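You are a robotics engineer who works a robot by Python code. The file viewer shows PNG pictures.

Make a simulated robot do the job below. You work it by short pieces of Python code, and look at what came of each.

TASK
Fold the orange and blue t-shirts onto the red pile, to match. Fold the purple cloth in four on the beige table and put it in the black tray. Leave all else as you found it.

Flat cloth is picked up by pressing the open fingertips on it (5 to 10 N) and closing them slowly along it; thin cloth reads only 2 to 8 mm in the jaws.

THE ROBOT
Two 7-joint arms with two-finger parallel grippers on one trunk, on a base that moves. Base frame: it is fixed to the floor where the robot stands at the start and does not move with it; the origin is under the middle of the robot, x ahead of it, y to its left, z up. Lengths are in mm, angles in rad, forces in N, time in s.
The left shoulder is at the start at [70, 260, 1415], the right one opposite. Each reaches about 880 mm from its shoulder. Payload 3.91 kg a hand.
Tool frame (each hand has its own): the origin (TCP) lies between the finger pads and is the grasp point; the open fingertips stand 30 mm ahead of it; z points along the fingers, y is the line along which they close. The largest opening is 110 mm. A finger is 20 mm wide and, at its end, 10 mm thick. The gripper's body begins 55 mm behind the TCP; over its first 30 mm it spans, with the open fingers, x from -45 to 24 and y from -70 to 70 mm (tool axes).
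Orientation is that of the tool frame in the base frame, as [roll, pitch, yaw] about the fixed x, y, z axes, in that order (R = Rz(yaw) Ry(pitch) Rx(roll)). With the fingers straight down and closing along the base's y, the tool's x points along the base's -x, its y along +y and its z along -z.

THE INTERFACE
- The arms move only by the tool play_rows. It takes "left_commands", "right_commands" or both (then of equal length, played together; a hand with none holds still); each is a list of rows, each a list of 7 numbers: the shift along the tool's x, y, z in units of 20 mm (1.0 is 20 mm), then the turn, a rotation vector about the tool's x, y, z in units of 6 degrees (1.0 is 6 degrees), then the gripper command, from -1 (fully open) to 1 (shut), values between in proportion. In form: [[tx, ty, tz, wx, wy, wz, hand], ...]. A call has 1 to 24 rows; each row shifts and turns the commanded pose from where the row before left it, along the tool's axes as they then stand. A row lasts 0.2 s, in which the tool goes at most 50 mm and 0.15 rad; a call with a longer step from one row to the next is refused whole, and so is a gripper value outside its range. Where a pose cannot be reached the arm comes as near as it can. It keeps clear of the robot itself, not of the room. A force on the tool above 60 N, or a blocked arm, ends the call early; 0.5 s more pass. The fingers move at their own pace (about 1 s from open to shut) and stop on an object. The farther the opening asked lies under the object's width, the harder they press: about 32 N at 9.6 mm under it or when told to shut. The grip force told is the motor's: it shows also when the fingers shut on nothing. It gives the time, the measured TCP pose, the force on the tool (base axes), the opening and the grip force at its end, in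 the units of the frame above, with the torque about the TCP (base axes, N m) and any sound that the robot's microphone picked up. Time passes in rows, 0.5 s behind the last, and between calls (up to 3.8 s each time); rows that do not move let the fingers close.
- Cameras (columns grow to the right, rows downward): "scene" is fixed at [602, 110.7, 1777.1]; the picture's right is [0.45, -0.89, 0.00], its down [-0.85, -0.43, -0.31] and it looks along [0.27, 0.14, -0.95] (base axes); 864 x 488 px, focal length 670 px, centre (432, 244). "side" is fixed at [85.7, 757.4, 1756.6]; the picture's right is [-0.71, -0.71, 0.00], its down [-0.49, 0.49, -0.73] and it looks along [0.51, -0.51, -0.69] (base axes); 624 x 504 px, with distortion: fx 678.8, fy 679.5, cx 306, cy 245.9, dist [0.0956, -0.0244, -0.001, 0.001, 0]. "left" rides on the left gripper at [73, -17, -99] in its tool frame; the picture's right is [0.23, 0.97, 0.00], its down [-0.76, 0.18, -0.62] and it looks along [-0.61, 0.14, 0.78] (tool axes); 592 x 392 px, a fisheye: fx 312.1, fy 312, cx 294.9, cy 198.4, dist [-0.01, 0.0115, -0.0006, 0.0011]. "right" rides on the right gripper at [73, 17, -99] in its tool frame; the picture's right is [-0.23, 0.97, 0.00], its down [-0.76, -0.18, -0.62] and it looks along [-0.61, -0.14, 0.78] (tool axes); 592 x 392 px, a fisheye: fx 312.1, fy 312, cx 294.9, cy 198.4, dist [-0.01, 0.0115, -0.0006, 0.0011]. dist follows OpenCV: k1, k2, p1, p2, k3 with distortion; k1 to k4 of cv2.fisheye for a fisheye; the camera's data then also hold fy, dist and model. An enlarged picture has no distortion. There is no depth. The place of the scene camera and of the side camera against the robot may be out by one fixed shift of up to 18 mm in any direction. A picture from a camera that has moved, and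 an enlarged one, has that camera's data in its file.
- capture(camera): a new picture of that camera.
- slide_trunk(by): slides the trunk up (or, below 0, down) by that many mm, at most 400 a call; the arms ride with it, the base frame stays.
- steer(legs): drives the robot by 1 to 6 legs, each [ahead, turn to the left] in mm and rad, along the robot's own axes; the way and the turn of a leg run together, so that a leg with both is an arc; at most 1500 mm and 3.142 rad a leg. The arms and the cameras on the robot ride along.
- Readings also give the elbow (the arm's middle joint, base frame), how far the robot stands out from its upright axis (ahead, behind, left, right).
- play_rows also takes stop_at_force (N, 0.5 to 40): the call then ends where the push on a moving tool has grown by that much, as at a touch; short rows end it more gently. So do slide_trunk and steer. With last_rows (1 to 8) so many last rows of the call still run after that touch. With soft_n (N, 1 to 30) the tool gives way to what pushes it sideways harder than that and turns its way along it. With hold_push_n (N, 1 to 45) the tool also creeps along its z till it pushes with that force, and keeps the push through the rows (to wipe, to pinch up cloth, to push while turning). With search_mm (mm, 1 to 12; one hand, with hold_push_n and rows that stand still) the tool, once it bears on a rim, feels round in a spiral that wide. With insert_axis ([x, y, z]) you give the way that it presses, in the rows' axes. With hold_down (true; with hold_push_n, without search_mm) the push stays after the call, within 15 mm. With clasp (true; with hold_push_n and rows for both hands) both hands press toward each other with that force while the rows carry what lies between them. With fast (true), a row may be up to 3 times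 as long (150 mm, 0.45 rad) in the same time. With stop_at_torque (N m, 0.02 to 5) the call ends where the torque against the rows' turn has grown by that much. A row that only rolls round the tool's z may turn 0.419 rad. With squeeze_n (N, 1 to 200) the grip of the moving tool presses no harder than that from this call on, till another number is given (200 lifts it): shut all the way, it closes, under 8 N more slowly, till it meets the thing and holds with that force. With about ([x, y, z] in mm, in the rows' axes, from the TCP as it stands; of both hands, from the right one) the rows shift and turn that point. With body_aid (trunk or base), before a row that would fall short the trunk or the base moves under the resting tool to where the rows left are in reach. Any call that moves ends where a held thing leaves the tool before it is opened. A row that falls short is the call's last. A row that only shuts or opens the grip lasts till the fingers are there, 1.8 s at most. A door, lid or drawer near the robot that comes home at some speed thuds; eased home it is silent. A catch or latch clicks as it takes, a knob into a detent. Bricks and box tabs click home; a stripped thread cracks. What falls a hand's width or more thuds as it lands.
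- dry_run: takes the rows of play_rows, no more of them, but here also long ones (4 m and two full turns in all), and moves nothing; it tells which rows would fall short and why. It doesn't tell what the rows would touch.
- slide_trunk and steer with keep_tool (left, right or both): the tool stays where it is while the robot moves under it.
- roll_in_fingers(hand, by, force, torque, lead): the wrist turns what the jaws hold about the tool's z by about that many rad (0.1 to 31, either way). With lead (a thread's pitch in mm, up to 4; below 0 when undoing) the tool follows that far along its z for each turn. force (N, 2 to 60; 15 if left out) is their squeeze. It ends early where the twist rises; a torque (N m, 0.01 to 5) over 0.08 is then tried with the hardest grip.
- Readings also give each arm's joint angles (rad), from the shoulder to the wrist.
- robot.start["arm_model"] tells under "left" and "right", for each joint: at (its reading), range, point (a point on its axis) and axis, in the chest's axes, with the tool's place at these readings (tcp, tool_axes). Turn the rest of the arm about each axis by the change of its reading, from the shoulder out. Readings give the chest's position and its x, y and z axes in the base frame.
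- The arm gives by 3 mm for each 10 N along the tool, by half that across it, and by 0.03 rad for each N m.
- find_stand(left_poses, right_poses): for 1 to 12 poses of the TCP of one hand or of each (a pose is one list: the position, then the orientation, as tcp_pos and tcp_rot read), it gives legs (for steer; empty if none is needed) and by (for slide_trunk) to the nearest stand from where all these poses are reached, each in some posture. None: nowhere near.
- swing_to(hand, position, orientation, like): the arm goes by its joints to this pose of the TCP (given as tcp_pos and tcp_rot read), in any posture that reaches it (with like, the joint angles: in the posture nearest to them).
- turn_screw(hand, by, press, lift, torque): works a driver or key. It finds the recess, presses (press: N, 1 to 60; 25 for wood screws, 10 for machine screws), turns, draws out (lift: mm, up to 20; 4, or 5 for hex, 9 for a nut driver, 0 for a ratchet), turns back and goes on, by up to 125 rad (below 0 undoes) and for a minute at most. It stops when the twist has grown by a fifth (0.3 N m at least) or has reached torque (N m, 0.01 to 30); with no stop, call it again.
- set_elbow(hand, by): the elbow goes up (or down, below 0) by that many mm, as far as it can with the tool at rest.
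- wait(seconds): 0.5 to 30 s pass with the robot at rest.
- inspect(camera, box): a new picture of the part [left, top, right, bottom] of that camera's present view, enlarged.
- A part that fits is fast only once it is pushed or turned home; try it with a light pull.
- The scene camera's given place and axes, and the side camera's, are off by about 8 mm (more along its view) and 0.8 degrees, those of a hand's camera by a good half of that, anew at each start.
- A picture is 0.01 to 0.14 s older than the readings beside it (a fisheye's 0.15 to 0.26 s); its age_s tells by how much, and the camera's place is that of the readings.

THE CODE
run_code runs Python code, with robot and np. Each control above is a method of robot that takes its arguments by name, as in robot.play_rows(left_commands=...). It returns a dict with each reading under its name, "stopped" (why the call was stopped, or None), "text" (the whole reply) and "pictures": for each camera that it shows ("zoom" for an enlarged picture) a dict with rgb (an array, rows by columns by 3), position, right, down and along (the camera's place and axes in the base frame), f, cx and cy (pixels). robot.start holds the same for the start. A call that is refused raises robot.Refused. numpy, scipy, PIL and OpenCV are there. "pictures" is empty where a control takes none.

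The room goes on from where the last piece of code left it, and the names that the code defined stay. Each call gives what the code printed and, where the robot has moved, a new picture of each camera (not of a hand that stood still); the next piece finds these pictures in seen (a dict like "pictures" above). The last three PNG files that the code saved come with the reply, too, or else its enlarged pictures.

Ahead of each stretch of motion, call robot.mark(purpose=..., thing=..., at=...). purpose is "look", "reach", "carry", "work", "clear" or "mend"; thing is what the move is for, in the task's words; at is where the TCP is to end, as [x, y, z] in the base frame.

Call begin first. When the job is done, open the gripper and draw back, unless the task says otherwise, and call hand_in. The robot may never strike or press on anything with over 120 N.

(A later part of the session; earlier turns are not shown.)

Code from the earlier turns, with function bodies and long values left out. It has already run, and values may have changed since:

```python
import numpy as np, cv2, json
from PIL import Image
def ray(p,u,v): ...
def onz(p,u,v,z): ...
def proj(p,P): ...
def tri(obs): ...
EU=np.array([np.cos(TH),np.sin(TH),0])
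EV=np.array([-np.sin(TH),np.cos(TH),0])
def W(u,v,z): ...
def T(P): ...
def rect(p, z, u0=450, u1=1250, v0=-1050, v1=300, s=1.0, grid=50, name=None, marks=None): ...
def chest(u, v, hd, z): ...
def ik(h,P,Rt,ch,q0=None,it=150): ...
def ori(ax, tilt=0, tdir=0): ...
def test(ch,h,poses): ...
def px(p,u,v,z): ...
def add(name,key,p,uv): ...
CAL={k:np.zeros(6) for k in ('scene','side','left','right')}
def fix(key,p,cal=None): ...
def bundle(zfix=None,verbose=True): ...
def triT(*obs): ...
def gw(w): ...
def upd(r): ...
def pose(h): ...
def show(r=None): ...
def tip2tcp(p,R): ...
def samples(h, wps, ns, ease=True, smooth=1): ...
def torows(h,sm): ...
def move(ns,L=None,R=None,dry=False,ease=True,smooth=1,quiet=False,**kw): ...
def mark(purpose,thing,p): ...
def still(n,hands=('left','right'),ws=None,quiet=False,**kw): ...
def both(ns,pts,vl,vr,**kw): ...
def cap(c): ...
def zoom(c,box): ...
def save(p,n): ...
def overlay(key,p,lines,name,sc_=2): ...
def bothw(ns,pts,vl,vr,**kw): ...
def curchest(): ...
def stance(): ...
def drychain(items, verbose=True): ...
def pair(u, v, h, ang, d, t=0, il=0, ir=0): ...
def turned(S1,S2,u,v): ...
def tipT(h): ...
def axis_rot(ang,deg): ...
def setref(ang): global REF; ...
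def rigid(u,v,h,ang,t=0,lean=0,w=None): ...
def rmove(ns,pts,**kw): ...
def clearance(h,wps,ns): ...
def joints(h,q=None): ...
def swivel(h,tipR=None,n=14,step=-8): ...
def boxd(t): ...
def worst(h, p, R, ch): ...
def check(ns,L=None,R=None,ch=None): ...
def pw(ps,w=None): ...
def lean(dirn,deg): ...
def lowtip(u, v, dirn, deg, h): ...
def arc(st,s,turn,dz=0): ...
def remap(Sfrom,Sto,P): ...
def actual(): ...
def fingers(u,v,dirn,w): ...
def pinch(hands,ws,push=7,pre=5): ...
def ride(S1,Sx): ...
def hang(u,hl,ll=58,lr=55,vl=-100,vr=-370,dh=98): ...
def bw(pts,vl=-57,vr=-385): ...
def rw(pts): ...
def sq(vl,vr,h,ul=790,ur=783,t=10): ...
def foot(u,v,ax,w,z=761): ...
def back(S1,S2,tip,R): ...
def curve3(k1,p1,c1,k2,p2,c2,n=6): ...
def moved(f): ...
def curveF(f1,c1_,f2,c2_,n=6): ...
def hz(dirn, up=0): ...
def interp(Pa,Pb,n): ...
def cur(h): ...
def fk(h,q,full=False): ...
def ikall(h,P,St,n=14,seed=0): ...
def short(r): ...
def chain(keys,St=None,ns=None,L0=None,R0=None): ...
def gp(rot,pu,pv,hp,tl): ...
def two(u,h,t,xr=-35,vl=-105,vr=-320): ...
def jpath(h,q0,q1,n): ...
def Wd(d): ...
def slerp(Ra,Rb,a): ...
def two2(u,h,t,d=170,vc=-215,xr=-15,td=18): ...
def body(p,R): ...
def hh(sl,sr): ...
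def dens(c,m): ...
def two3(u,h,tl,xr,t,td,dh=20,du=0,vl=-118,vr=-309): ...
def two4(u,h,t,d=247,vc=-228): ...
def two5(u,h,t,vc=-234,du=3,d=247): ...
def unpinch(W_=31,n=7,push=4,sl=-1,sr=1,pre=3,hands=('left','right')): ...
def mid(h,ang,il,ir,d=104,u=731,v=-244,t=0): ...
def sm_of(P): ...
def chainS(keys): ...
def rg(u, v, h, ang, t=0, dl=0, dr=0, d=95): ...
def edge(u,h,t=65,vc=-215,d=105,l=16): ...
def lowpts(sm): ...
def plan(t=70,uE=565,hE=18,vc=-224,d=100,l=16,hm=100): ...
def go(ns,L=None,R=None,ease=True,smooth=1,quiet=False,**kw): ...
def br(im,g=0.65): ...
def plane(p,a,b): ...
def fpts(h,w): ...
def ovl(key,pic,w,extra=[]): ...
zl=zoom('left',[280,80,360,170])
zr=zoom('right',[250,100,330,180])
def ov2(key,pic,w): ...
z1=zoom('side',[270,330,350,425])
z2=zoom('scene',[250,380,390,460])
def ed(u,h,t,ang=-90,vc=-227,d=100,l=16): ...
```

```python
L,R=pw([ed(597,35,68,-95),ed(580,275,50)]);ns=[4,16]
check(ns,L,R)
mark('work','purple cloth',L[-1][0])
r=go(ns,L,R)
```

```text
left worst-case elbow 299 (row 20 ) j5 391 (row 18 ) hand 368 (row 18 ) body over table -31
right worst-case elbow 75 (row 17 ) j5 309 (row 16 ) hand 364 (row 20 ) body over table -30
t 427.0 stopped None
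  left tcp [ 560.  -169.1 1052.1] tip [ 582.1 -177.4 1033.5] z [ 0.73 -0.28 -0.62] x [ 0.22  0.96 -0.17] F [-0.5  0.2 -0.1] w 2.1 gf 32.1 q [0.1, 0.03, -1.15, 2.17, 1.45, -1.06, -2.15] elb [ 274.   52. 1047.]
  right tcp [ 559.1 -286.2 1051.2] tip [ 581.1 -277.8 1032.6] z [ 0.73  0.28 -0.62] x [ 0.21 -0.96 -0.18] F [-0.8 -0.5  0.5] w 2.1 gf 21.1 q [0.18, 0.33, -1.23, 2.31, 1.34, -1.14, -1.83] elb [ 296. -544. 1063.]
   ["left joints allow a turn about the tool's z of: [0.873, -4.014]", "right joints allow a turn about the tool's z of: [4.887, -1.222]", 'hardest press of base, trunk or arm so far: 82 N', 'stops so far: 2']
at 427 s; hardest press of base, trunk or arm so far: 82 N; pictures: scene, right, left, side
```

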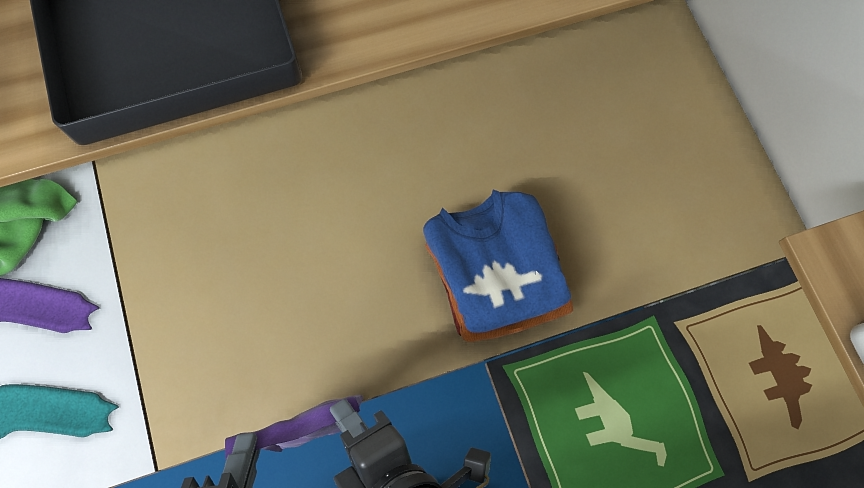

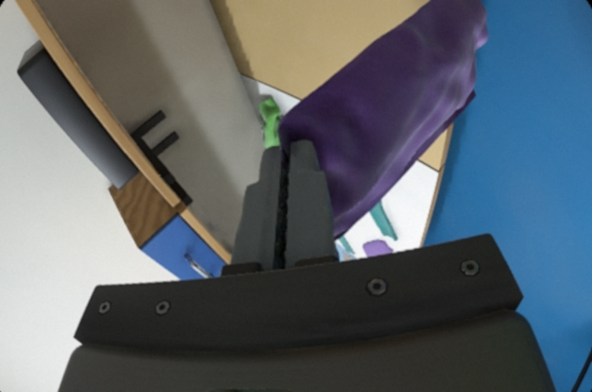

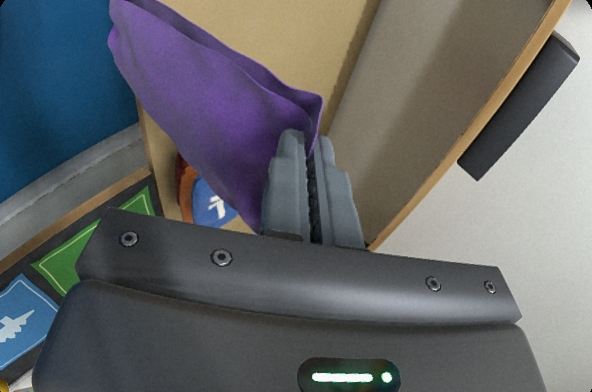

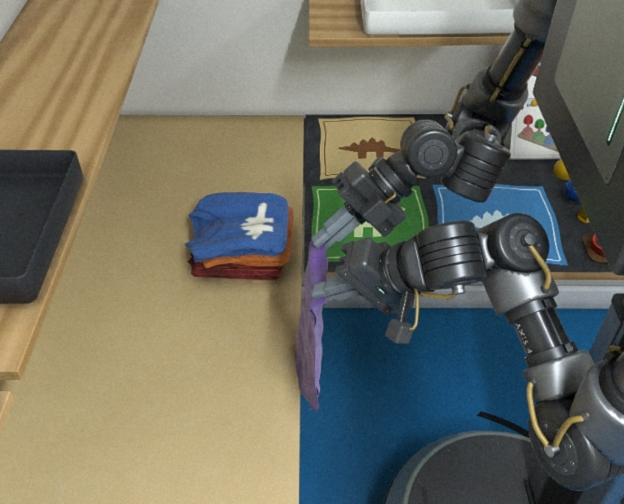

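```python
zl=zoom('left',[70,0,210,140]);zr=zoom('right',[380,0,520,140])
Image.fromarray(np.hstack([br(zl['rgb'],.55),br(zr['rgb'],.55)])).resize((1776,888),Image.LANCZOS).save('a.png')
z1=zoom('side',[270,230,360,420]);Image.fromarray(br(z1['rgb'])).resize((1248,1006),Image.LANCZOS).save('b.png')
z2=zoom('scene',[210,370,390,470]);Image.fromarray(z2['rgb']).resize((1728,976),Image.LANCZOS).save('c.png')
```

```text
at 428 s; hardest press of base, trunk or arm so far: 82 N; pictures: a.png, b.png, c.png
```

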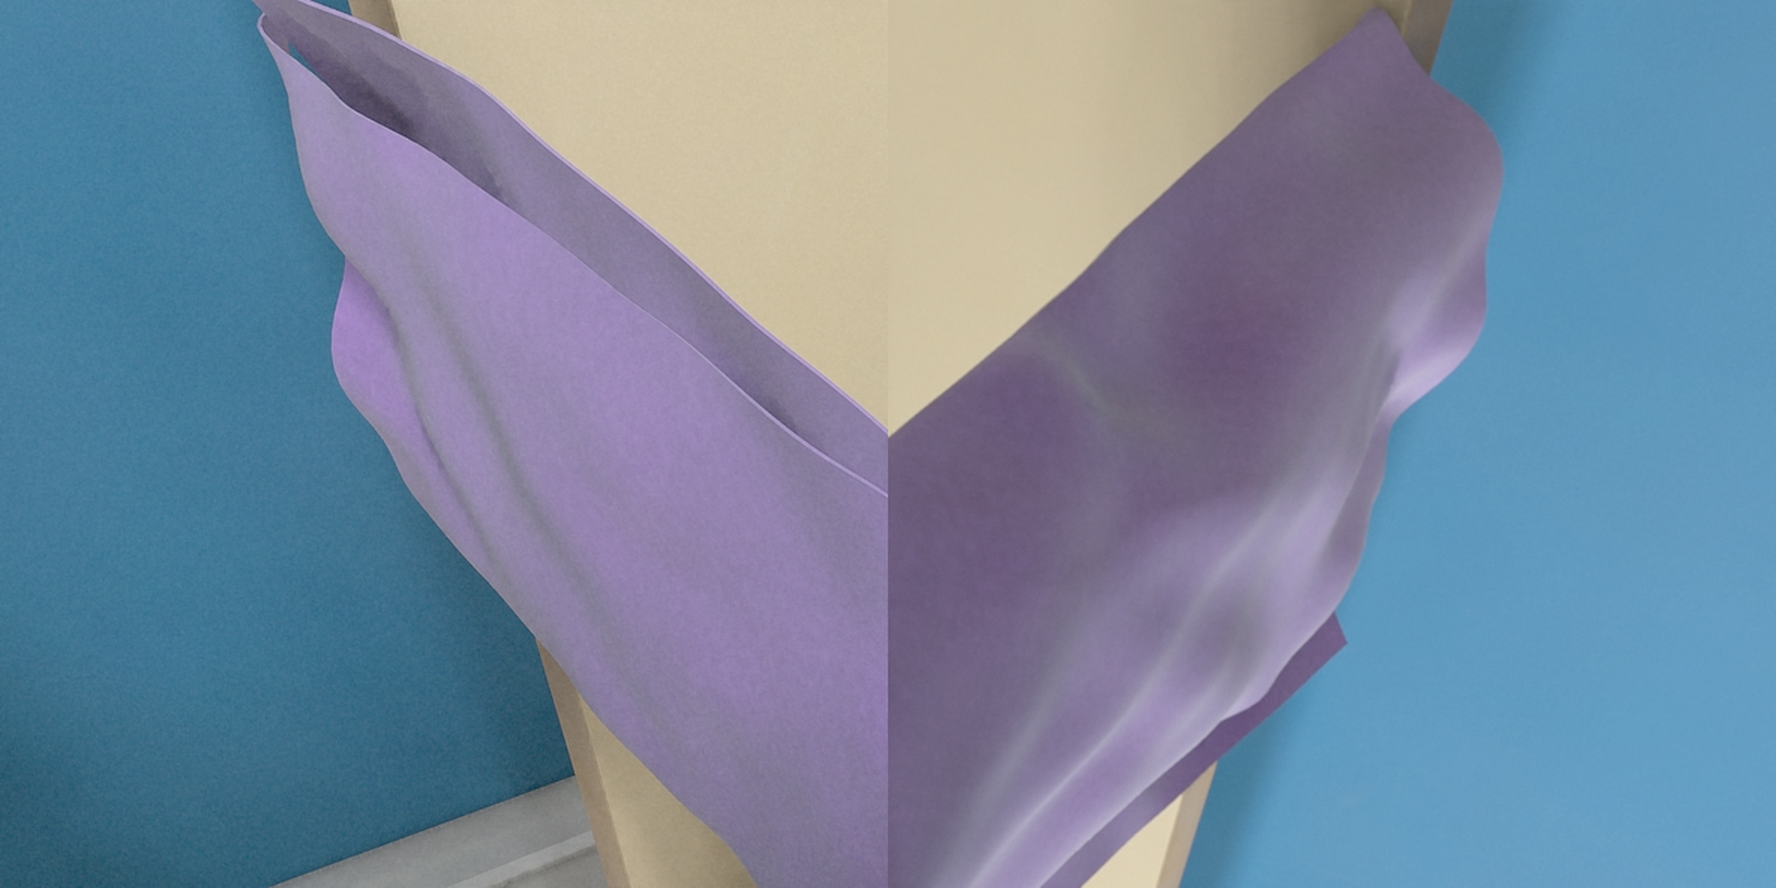

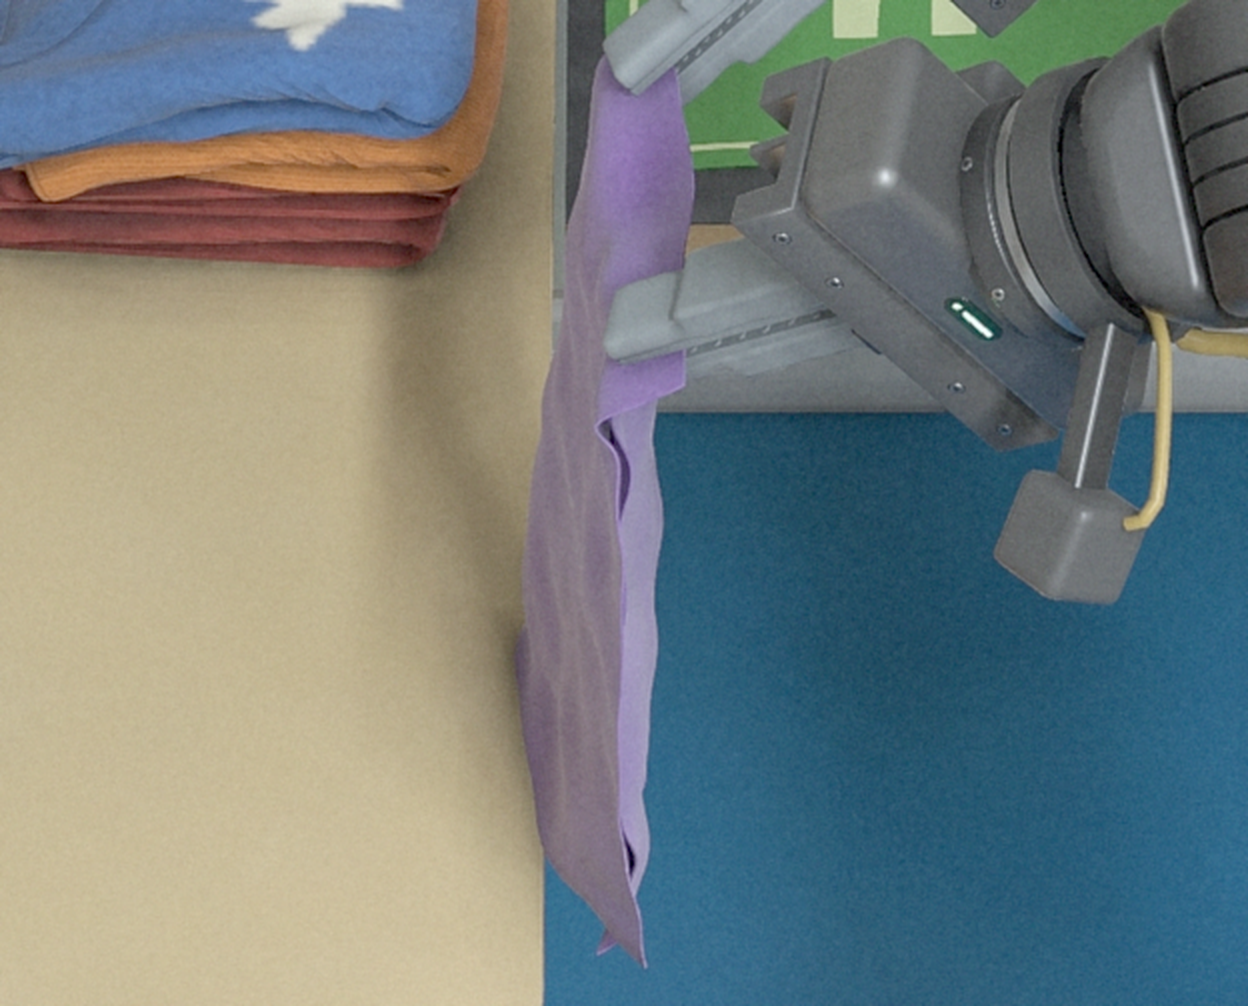

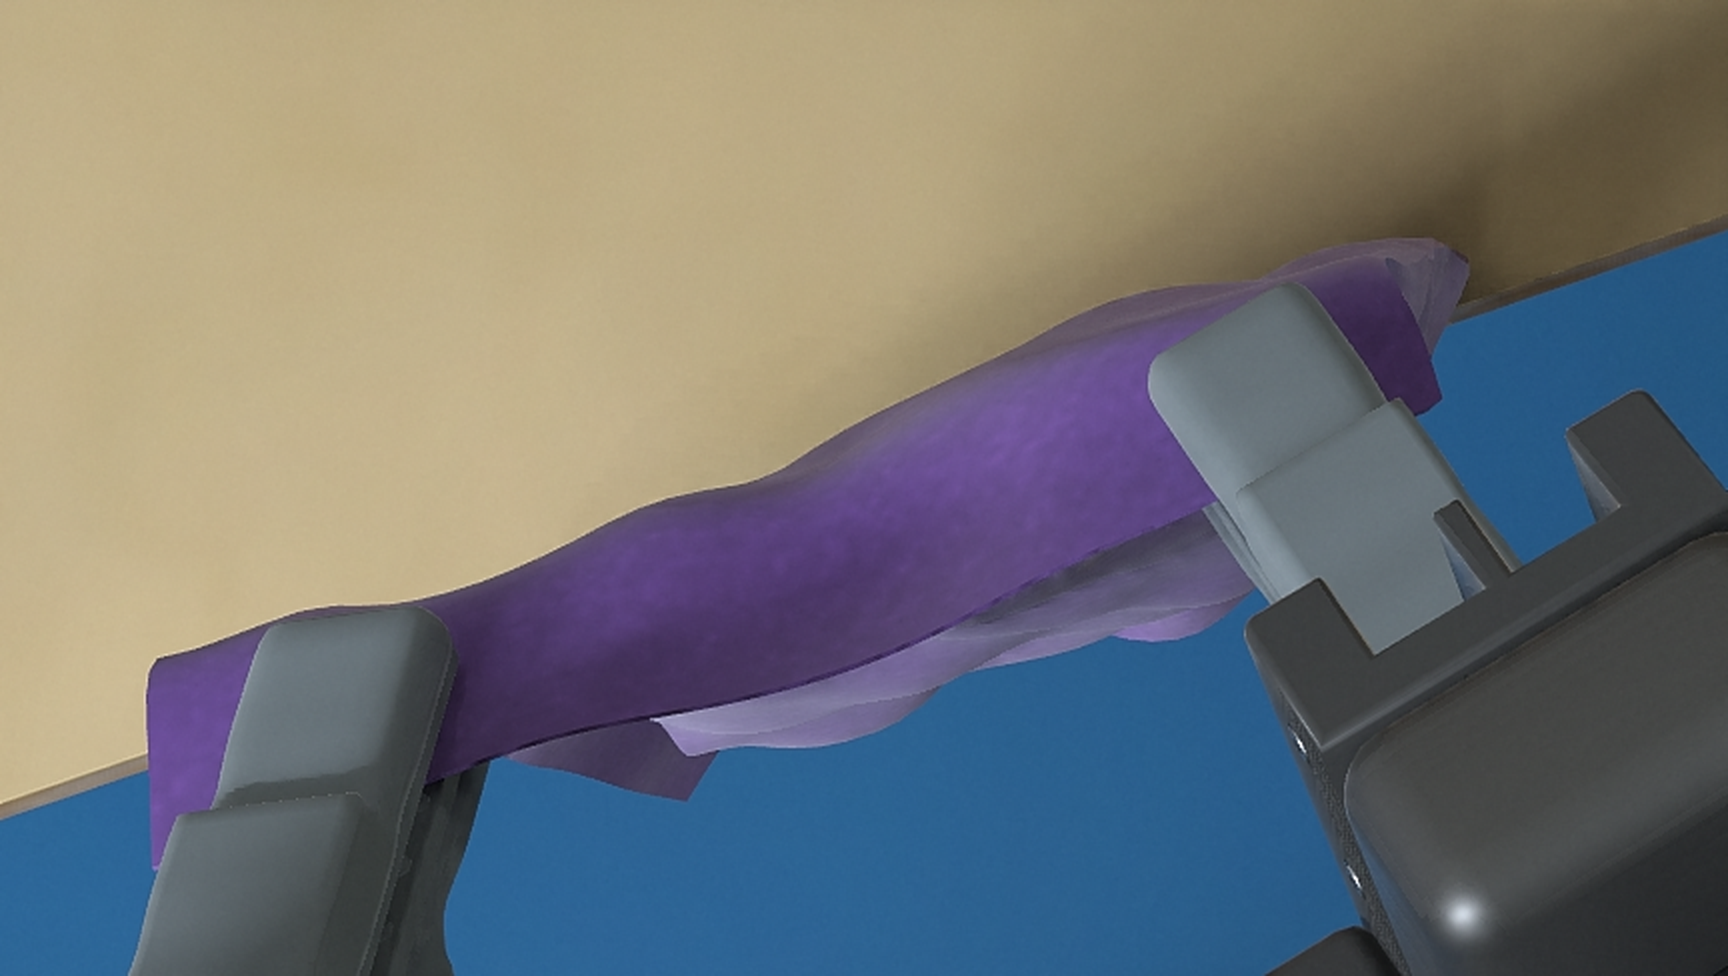

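```python
k=592/888
print('K3',triT(('right',zr,(1347-888)*k,643*k),('side',z1,647/2,968/2),('scene',z2,689/2,800/2)))
print('K4',triT(('left',zl,260*k,20*k),('side',z1,598/2,953/2)))
print('M3',triT(('right',zr,(1380-888)*k,10*k),('side',z1,516/2,660/2),('scene',z2,1468/2,262/2)))
chain([ed(558,272,52),ed(565,222,52),ed(605,218,50),ed(752,95,45),ed(700,108,48),ed(612,18,60)],ns=[3,3,2,8,3,5])
```

```text
K3 (array([ 579., -156.,  758.]), [2.1, 1.1, 2.5])
K4 (array([ 596., -180.,  728.]), [0.9, 0.9])
M3 (array([ 622., -289.,  741.]), [3.6, 2.3, 4.4])
every row is in reach
     [298, 230, 227, -5] [71, 230, 227, -5]
at 428 s; hardest press of base, trunk or arm so far: 82 N; pictures: scene, side
```

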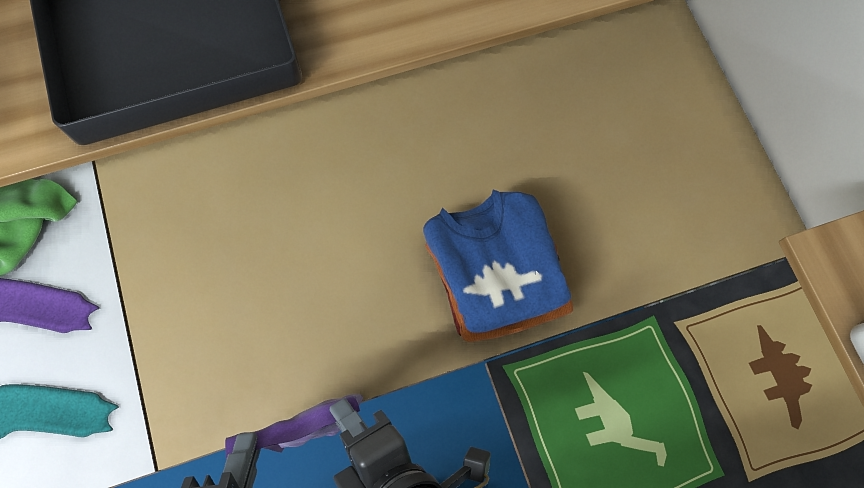

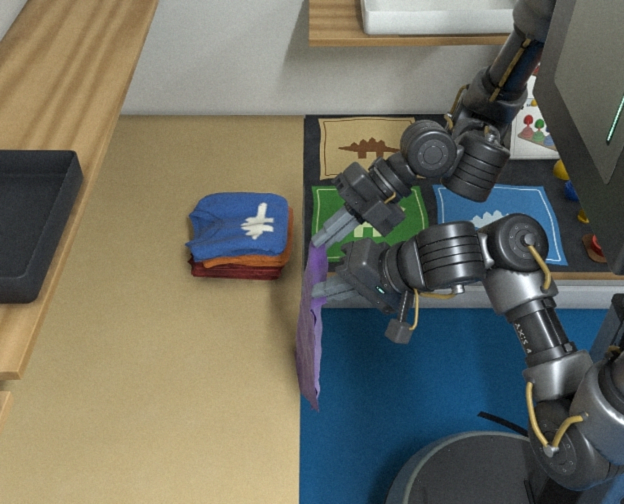

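```python
L,R=pw([ed(553,274,52),ed(558,222,52),ed(605,219,50),ed(745,110,45)]);ns=[4,5,4,11]
check(ns,L,R)
mark('work','purple cloth',L[-1][0])
r=go(ns,L,R)
```

```text
left worst-case elbow 298 (row 1 ) j5 236 (row 24 ) hand 224 (row 24 ) body over table 114
right worst-case elbow 71 (row 6 ) j5 236 (row 24 ) hand 224 (row 24 ) body over table 114
t 433.0 stopped None
  left tcp [ 725.  -169.5  889.4] tip [ 745.3 -177.9  869. ] z [ 0.68 -0.28 -0.68] x [ 0.2   0.96 -0.2 ] F [-0.4  0.2  0.7] w 2.1 gf 32.0 q [0.29, 0.05, -0.73, 1.33, 0.09, -0.74, -0.98] elb [ 351.   69. 1066.]
  right tcp [ 725.3 -285.3  888.3] tip [ 745.6 -277.   867.9] z [ 0.68  0.28 -0.68] x [ 0.19 -0.96 -0.2 ] F [-0.6 -0.6  0.6] w 2.3 gf 21.4 q [0.43, 0.35, -1.03, 1.42, -0.01, -0.7, -0.52] elb [ 387. -554. 1099.]
   ["left joints allow a turn about the tool's z of: [4.014, -0.698]", "right joints allow a turn about the tool's z of: [2.269, -3.84]", 'hardest press of base, trunk or arm so far: 82 N', 'stops so far: 2']
at 433 s; hardest press of base, trunk or arm so far: 82 N; pictures: scene, right, left, side
```

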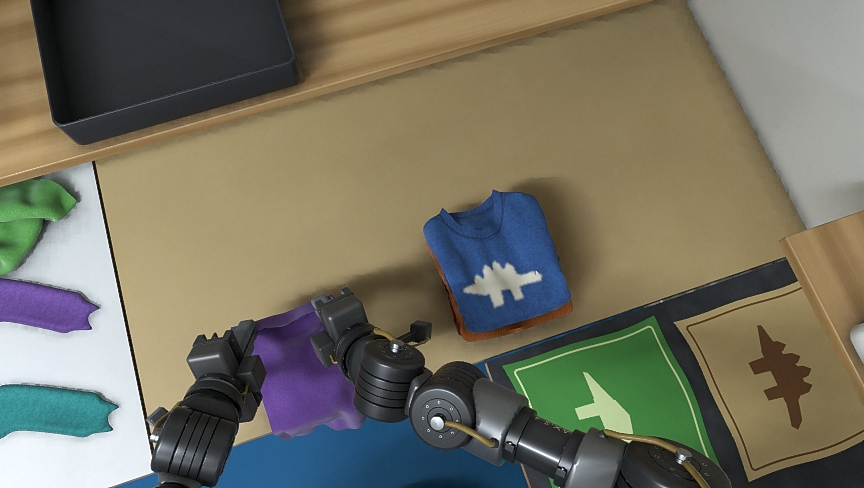

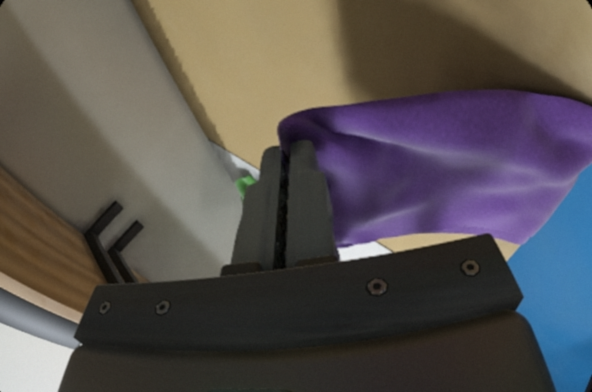

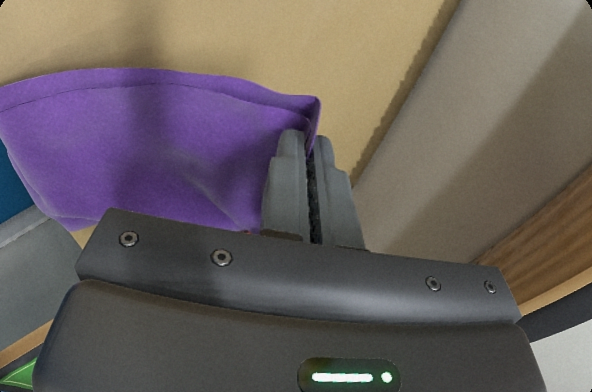

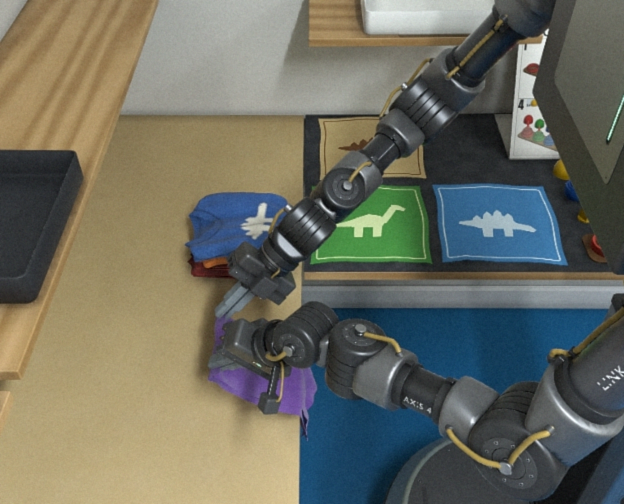

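```python
z1=zoom('side',[200,340,340,450]);Image.fromarray(br(z1['rgb'])).resize((1248,1006),Image.LANCZOS).save('b.png')
z2=zoom('scene',[230,290,400,450]);Image.fromarray(z2['rgb']).resize((1728,976),Image.LANCZOS).save('c.png')
pl=cap('left');pr=cap('right')
Image.fromarray(np.hstack([br(pl['rgb']),br(pr['rgb'])])).resize((1776,588),Image.LANCZOS).save('a.png')
```

```text
at 433 s; hardest press of base, trunk or arm so far: 82 N; pictures: b.png, c.png, a.png
```

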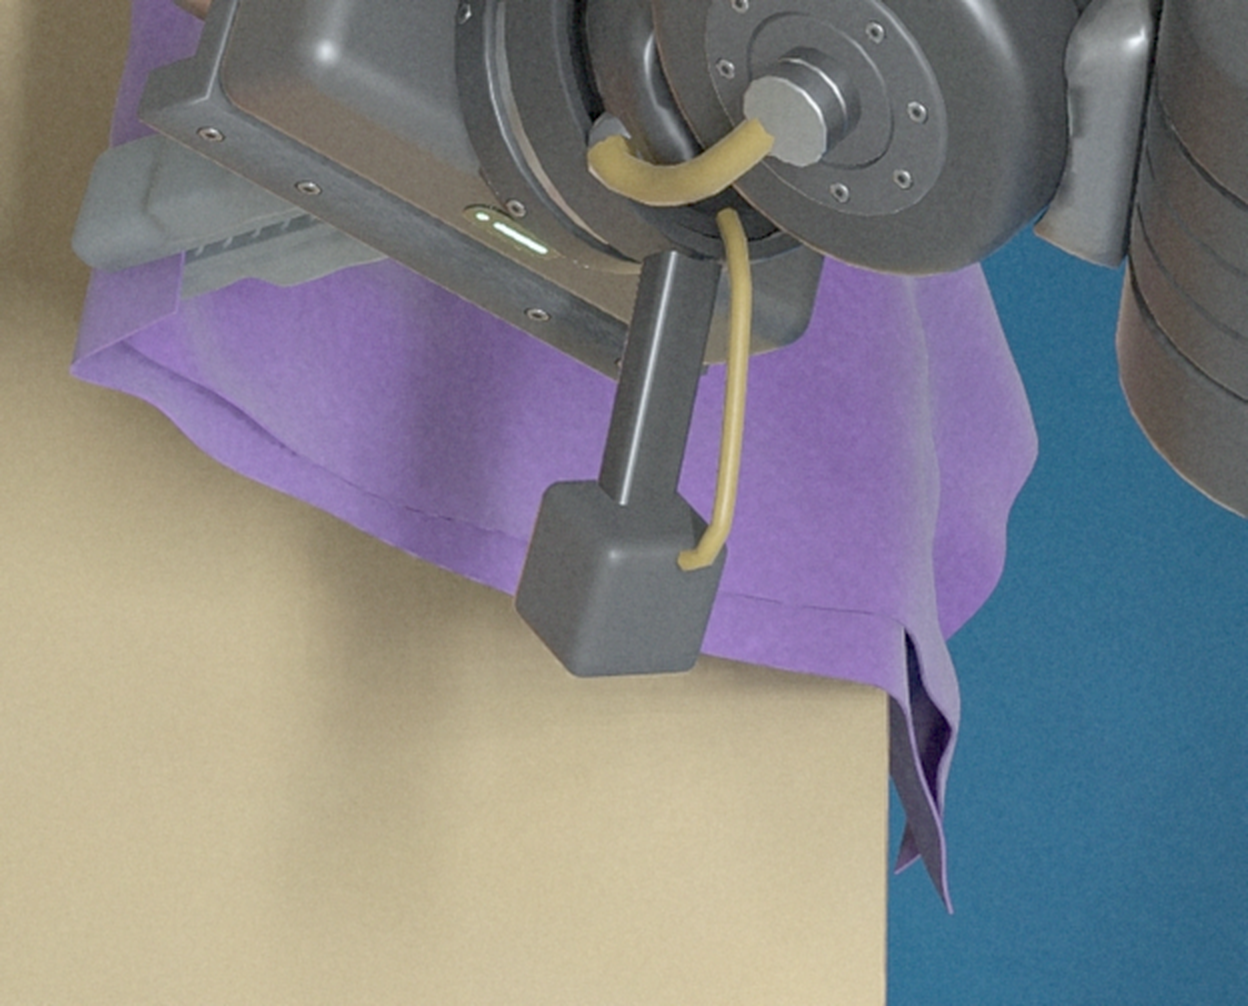

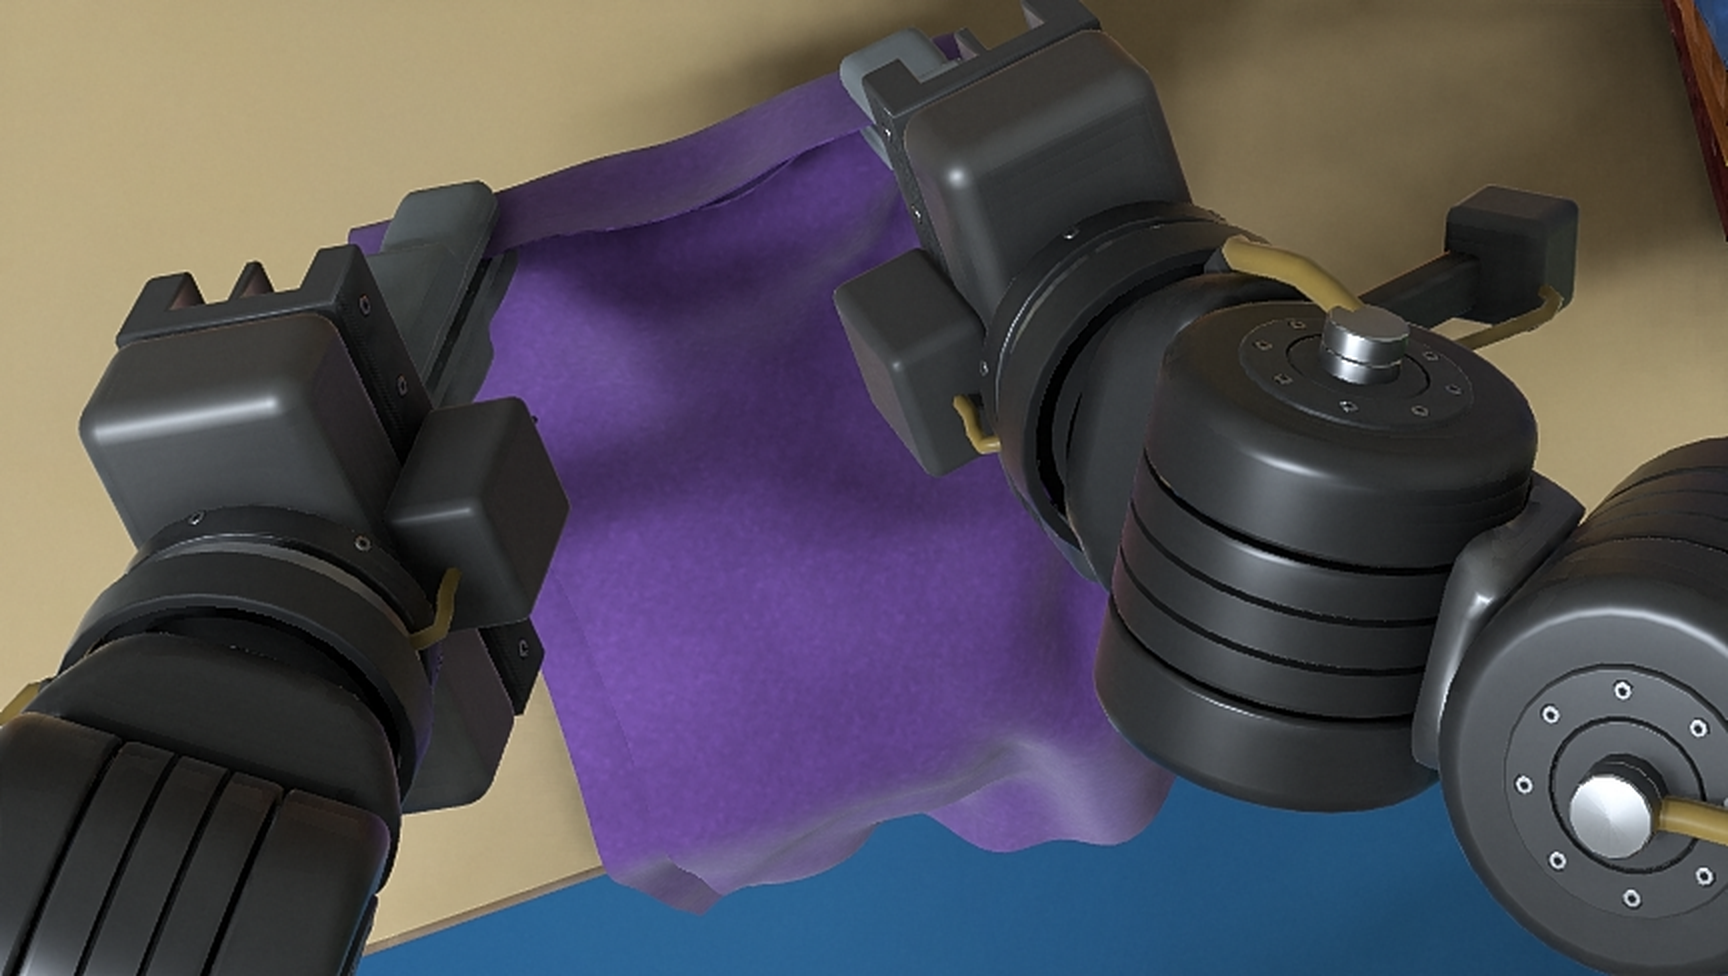

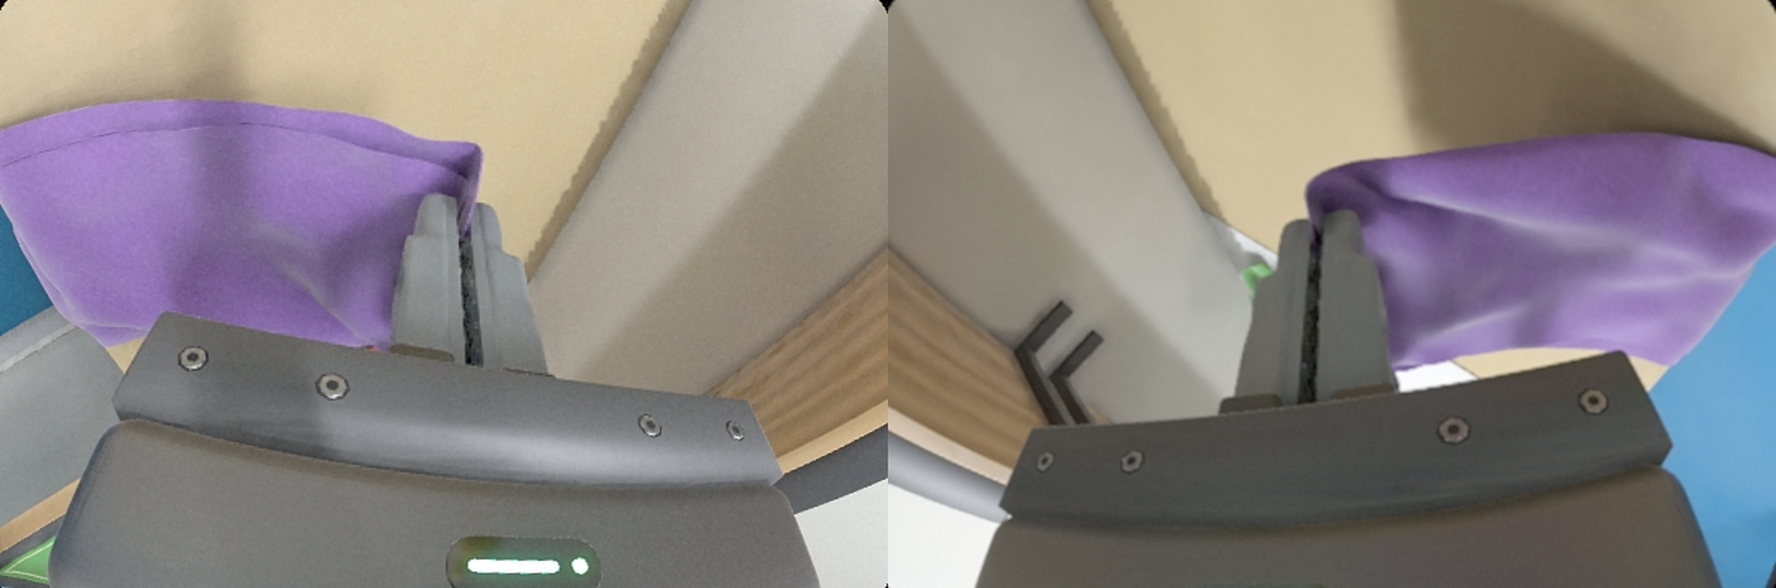

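```python
S1=fix('side',z1);S2=fix('scene',z2)
def onv(p,x,y,v):
    o,d=ray(p,x,y);o=T(o);dv=d@EV;return T(W(*o)+d*(v-o[1])/dv)
def onu(p,x,y,u):
    o,d=ray(p,x,y);o=T(o);dv=d@EU;return T(W(*o)+d*(u-o[0])/dv)
print('edge outer',T(onz(S1,887/2,688/2,761)).round(),'inner',T(onz(S1,905/2,622/2,763)).round(),T(onz(S2,603/2,868/2,761)).round())
print('K3',triT(('side',z1,951/2,913/2),('scene',z2,703/2,914/2)),onv(S1,951/2,913/2,-155).round(),'K4',onv(S1,897/2,873/2,-168).round())
print('bulge',triT(('side',z1,1038/2,445/2),('scene',z2,1120/2,843/2)),triT(('side',z1,1038/2,445/2),('scene',z2,990/2,850/2)),triT(('side',z1,1000/2,570/2),('scene',z2,990/2,850/2)))
for x,y in((700,655),(510,595),(400,548),(300,505),(200,455),(150,402),(72,372)): print(onv(S1,x/2,y/2,-156).round())
```

```text
edge outer [ 613. -147.  761.] inner [ 610. -160.  763.] [ 611. -153.  761.]
K3 (array([ 602., -156.,  664.]), [0.2, 0.2]) [ 601. -155.  666.] K4 [ 612. -168.  659.]
bulge (array([ 583., -265.,  666.]), [0.2, 0.2]) (array([ 587., -237.,  709.]), [2.9, 2.9]) (array([ 592., -233.,  669.]), [0.6, 0.6])
[ 649. -156.  758.]
[ 683. -156.  778.]
[ 703. -156.  794.]
[ 720. -156.  808.]
[ 737. -156.  824.]
[ 745. -156.  841.]
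[ 758. -156.  850.]
at 433 s; hardest press of base, trunk or arm so far: 82 N; pictures: none, as the robot has not moved
```

```python
L,R=pw([ed(806,100,45)]);ns=[9]
check(ns,L,R)
mark('work','purple cloth',L[-1][0])
r=go(ns,L,R)
z1=zoom('side',[170,330,340,450]);Image.fromarray(br(z1['rgb'])).resize((1248,1006),Image.LANCZOS).save('b.png')
z2=zoom('scene',[230,290,400,450]);Image.fromarray(z2['rgb']).resize((1728,976),Image.LANCZOS).save('c.png')
```

```text
left worst-case elbow 301 (row 1 ) j5 176 (row 9 ) hand 181 (row 9 ) body over table 104
right worst-case elbow 144 (row 1 ) j5 176 (row 9 ) hand 181 (row 9 ) body over table 104
t 435.4 stopped None
  left tcp [ 785.5 -168.6  879.2] tip [ 806.  -176.7  858.8] z [ 0.68 -0.27 -0.68] x [ 0.19  0.96 -0.19] F [-0.8  0.3  0.7] w 2.1 gf 31.7 q [0.44, -0.02, -0.69, 1.04, 0.02, -0.61, -0.95] elb [ 402.   45. 1090.]
  right tcp [ 785.3 -285.   879. ] tip [ 805.6 -276.8  858.5] z [ 0.68  0.27 -0.68] x [ 0.19 -0.96 -0.19] F [-0.8 -0.3  0.5] w 2.1 gf 21.0 q [0.55, 0.26, -0.99, 1.15, -0.1, -0.57, -0.5] elb [ 428. -520. 1113.]
   ["left joints allow a turn about the tool's z of: [4.014, -0.524]", "right joints allow a turn about the tool's z of: [2.094, -3.84]", 'hardest press of base, trunk or arm so far: 82 N', 'stops so far: 2']
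at 436 s; hardest press of base, trunk or arm so far: 82 N; pictures: scene, right, left, side, b.png, c.png
```

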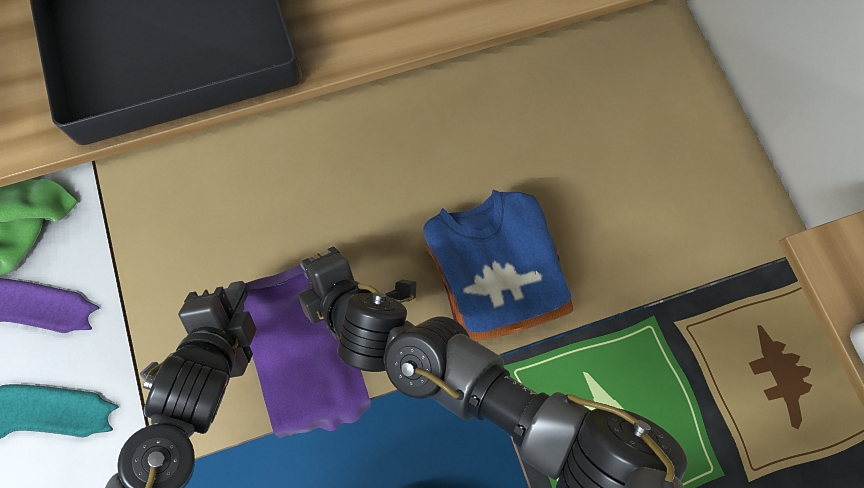

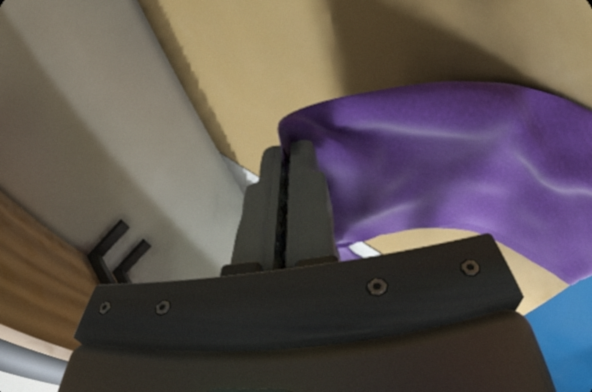

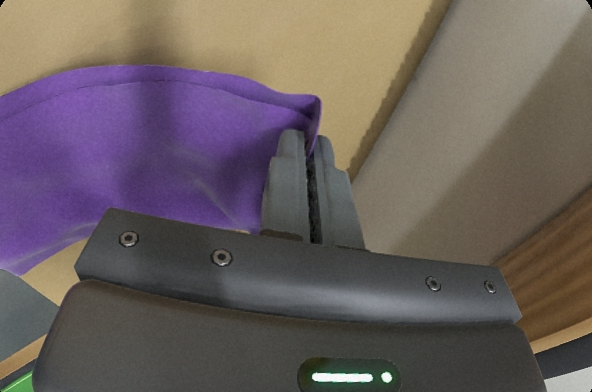

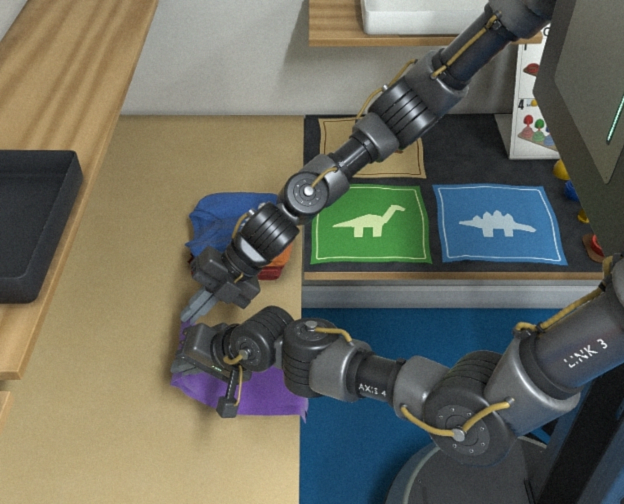

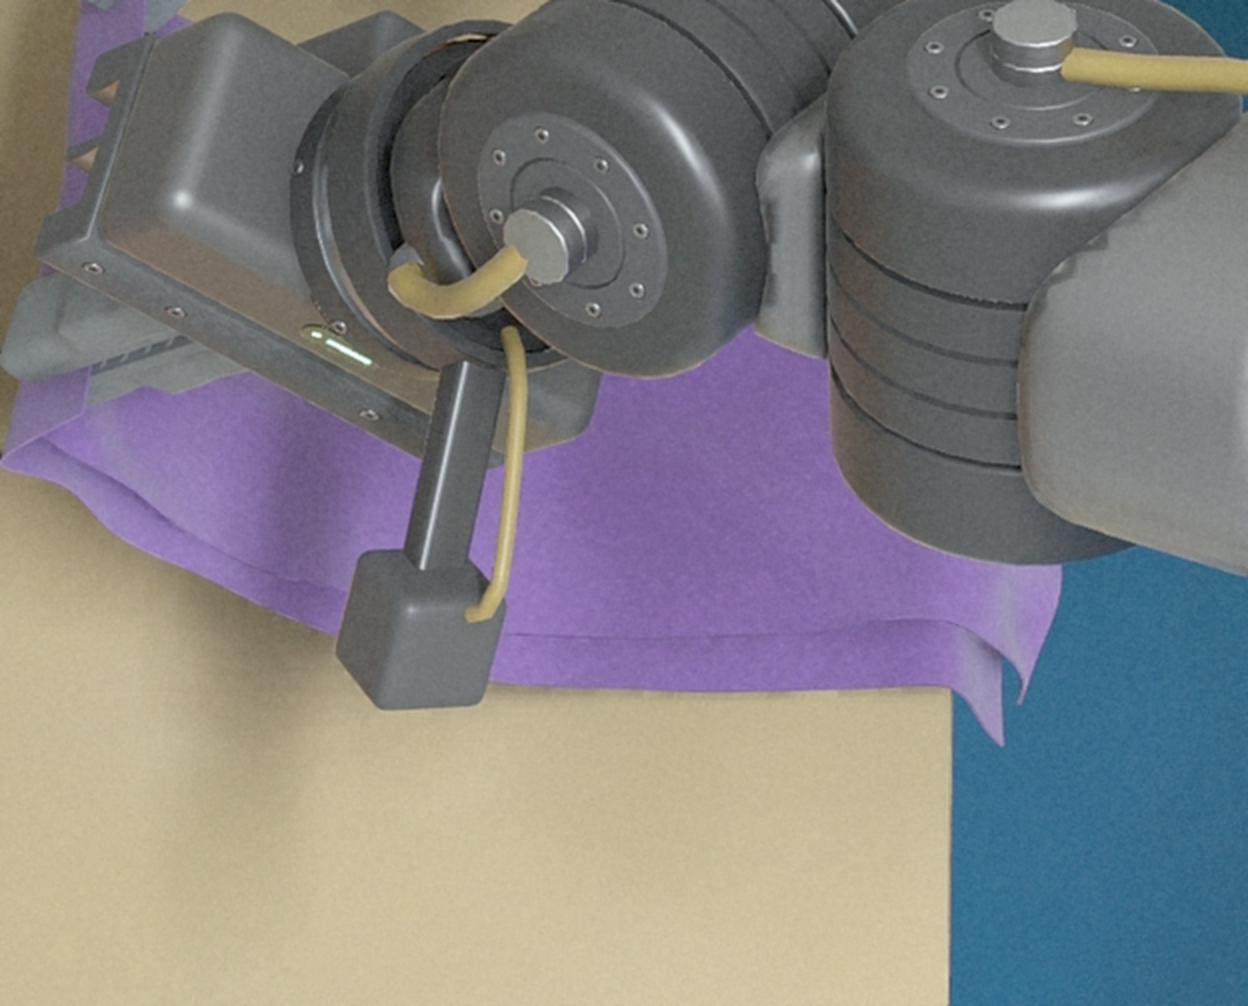

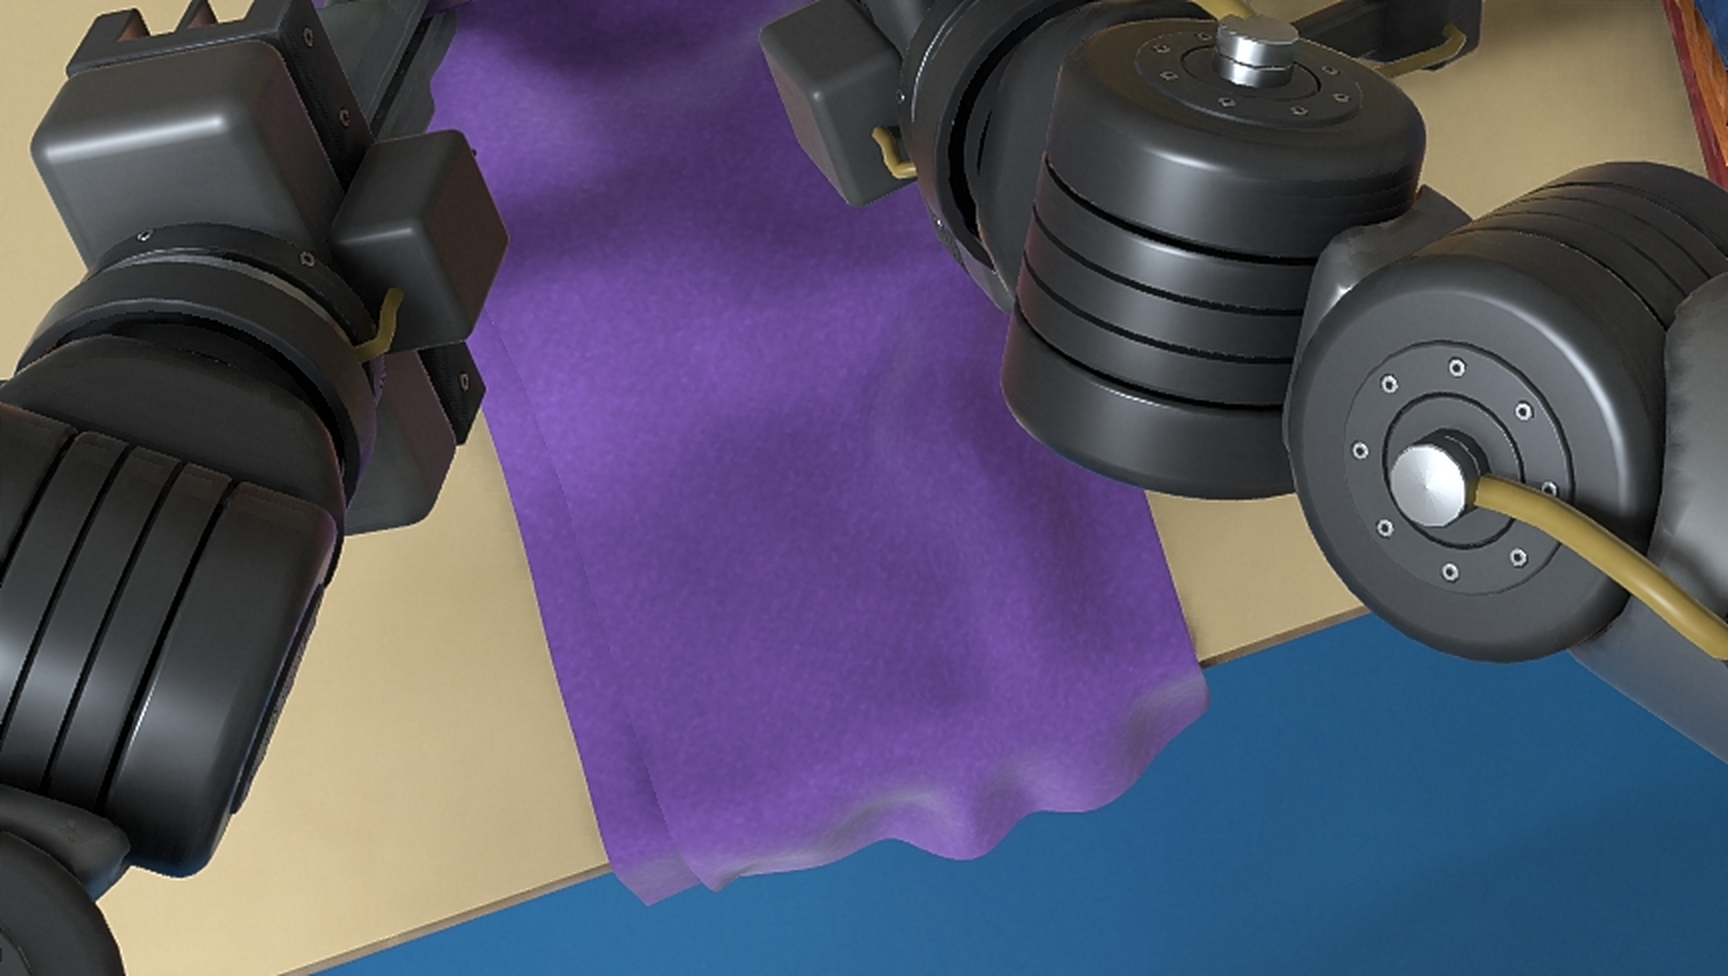

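```python
S1=fix('side',z1);S2=fix('scene',z2)
print('edge outer',T(onz(S1,951/2,688/2,761)).round(),T(onz(S2,607/2,862/2,761)).round(),'right',T(onz(S2,1198/2,665/2,763)).round(),T(onz(S2,1143/2,492/2,763)).round(),T(onz(S2,520/2,530/2,761)).round())
print('K3',triT(('side',z1,1003/2,746/2),('scene',z2,648/2,906/2)),'K4',triT(('side',z1,1020/2,703/2),('scene',z2,718/2,891/2)))
for x,y in((850,855),(970,860),(1080,812),(1150,760),(1208,705)): print(T(onz(S2,x/2,y/2,740)).round())
zr=zoom('right',[440,80,592,300]);Image.fromarray(br(zr['rgb'])).resize((888,888),Image.LANCZOS).save('a.png')
```

```text
edge outer [ 613. -148.  761.] [ 612. -154.  761.] right [ 611. -303.  763.] [ 655. -302.  763.] [ 696. -154.  761.]
K3 (array([ 602., -155.,  726.]), [0.6, 0.6]) K4 (array([ 599., -171.,  719.]), [1.9, 1.9])
[ 597. -207.  740.]
[ 586. -235.  740.]
[ 588. -264.  740.]
[ 595. -283.  740.]
[ 603. -301.  740.]
at 436 s; hardest press of base, trunk or arm so far: 82 N; pictures: a.png
```

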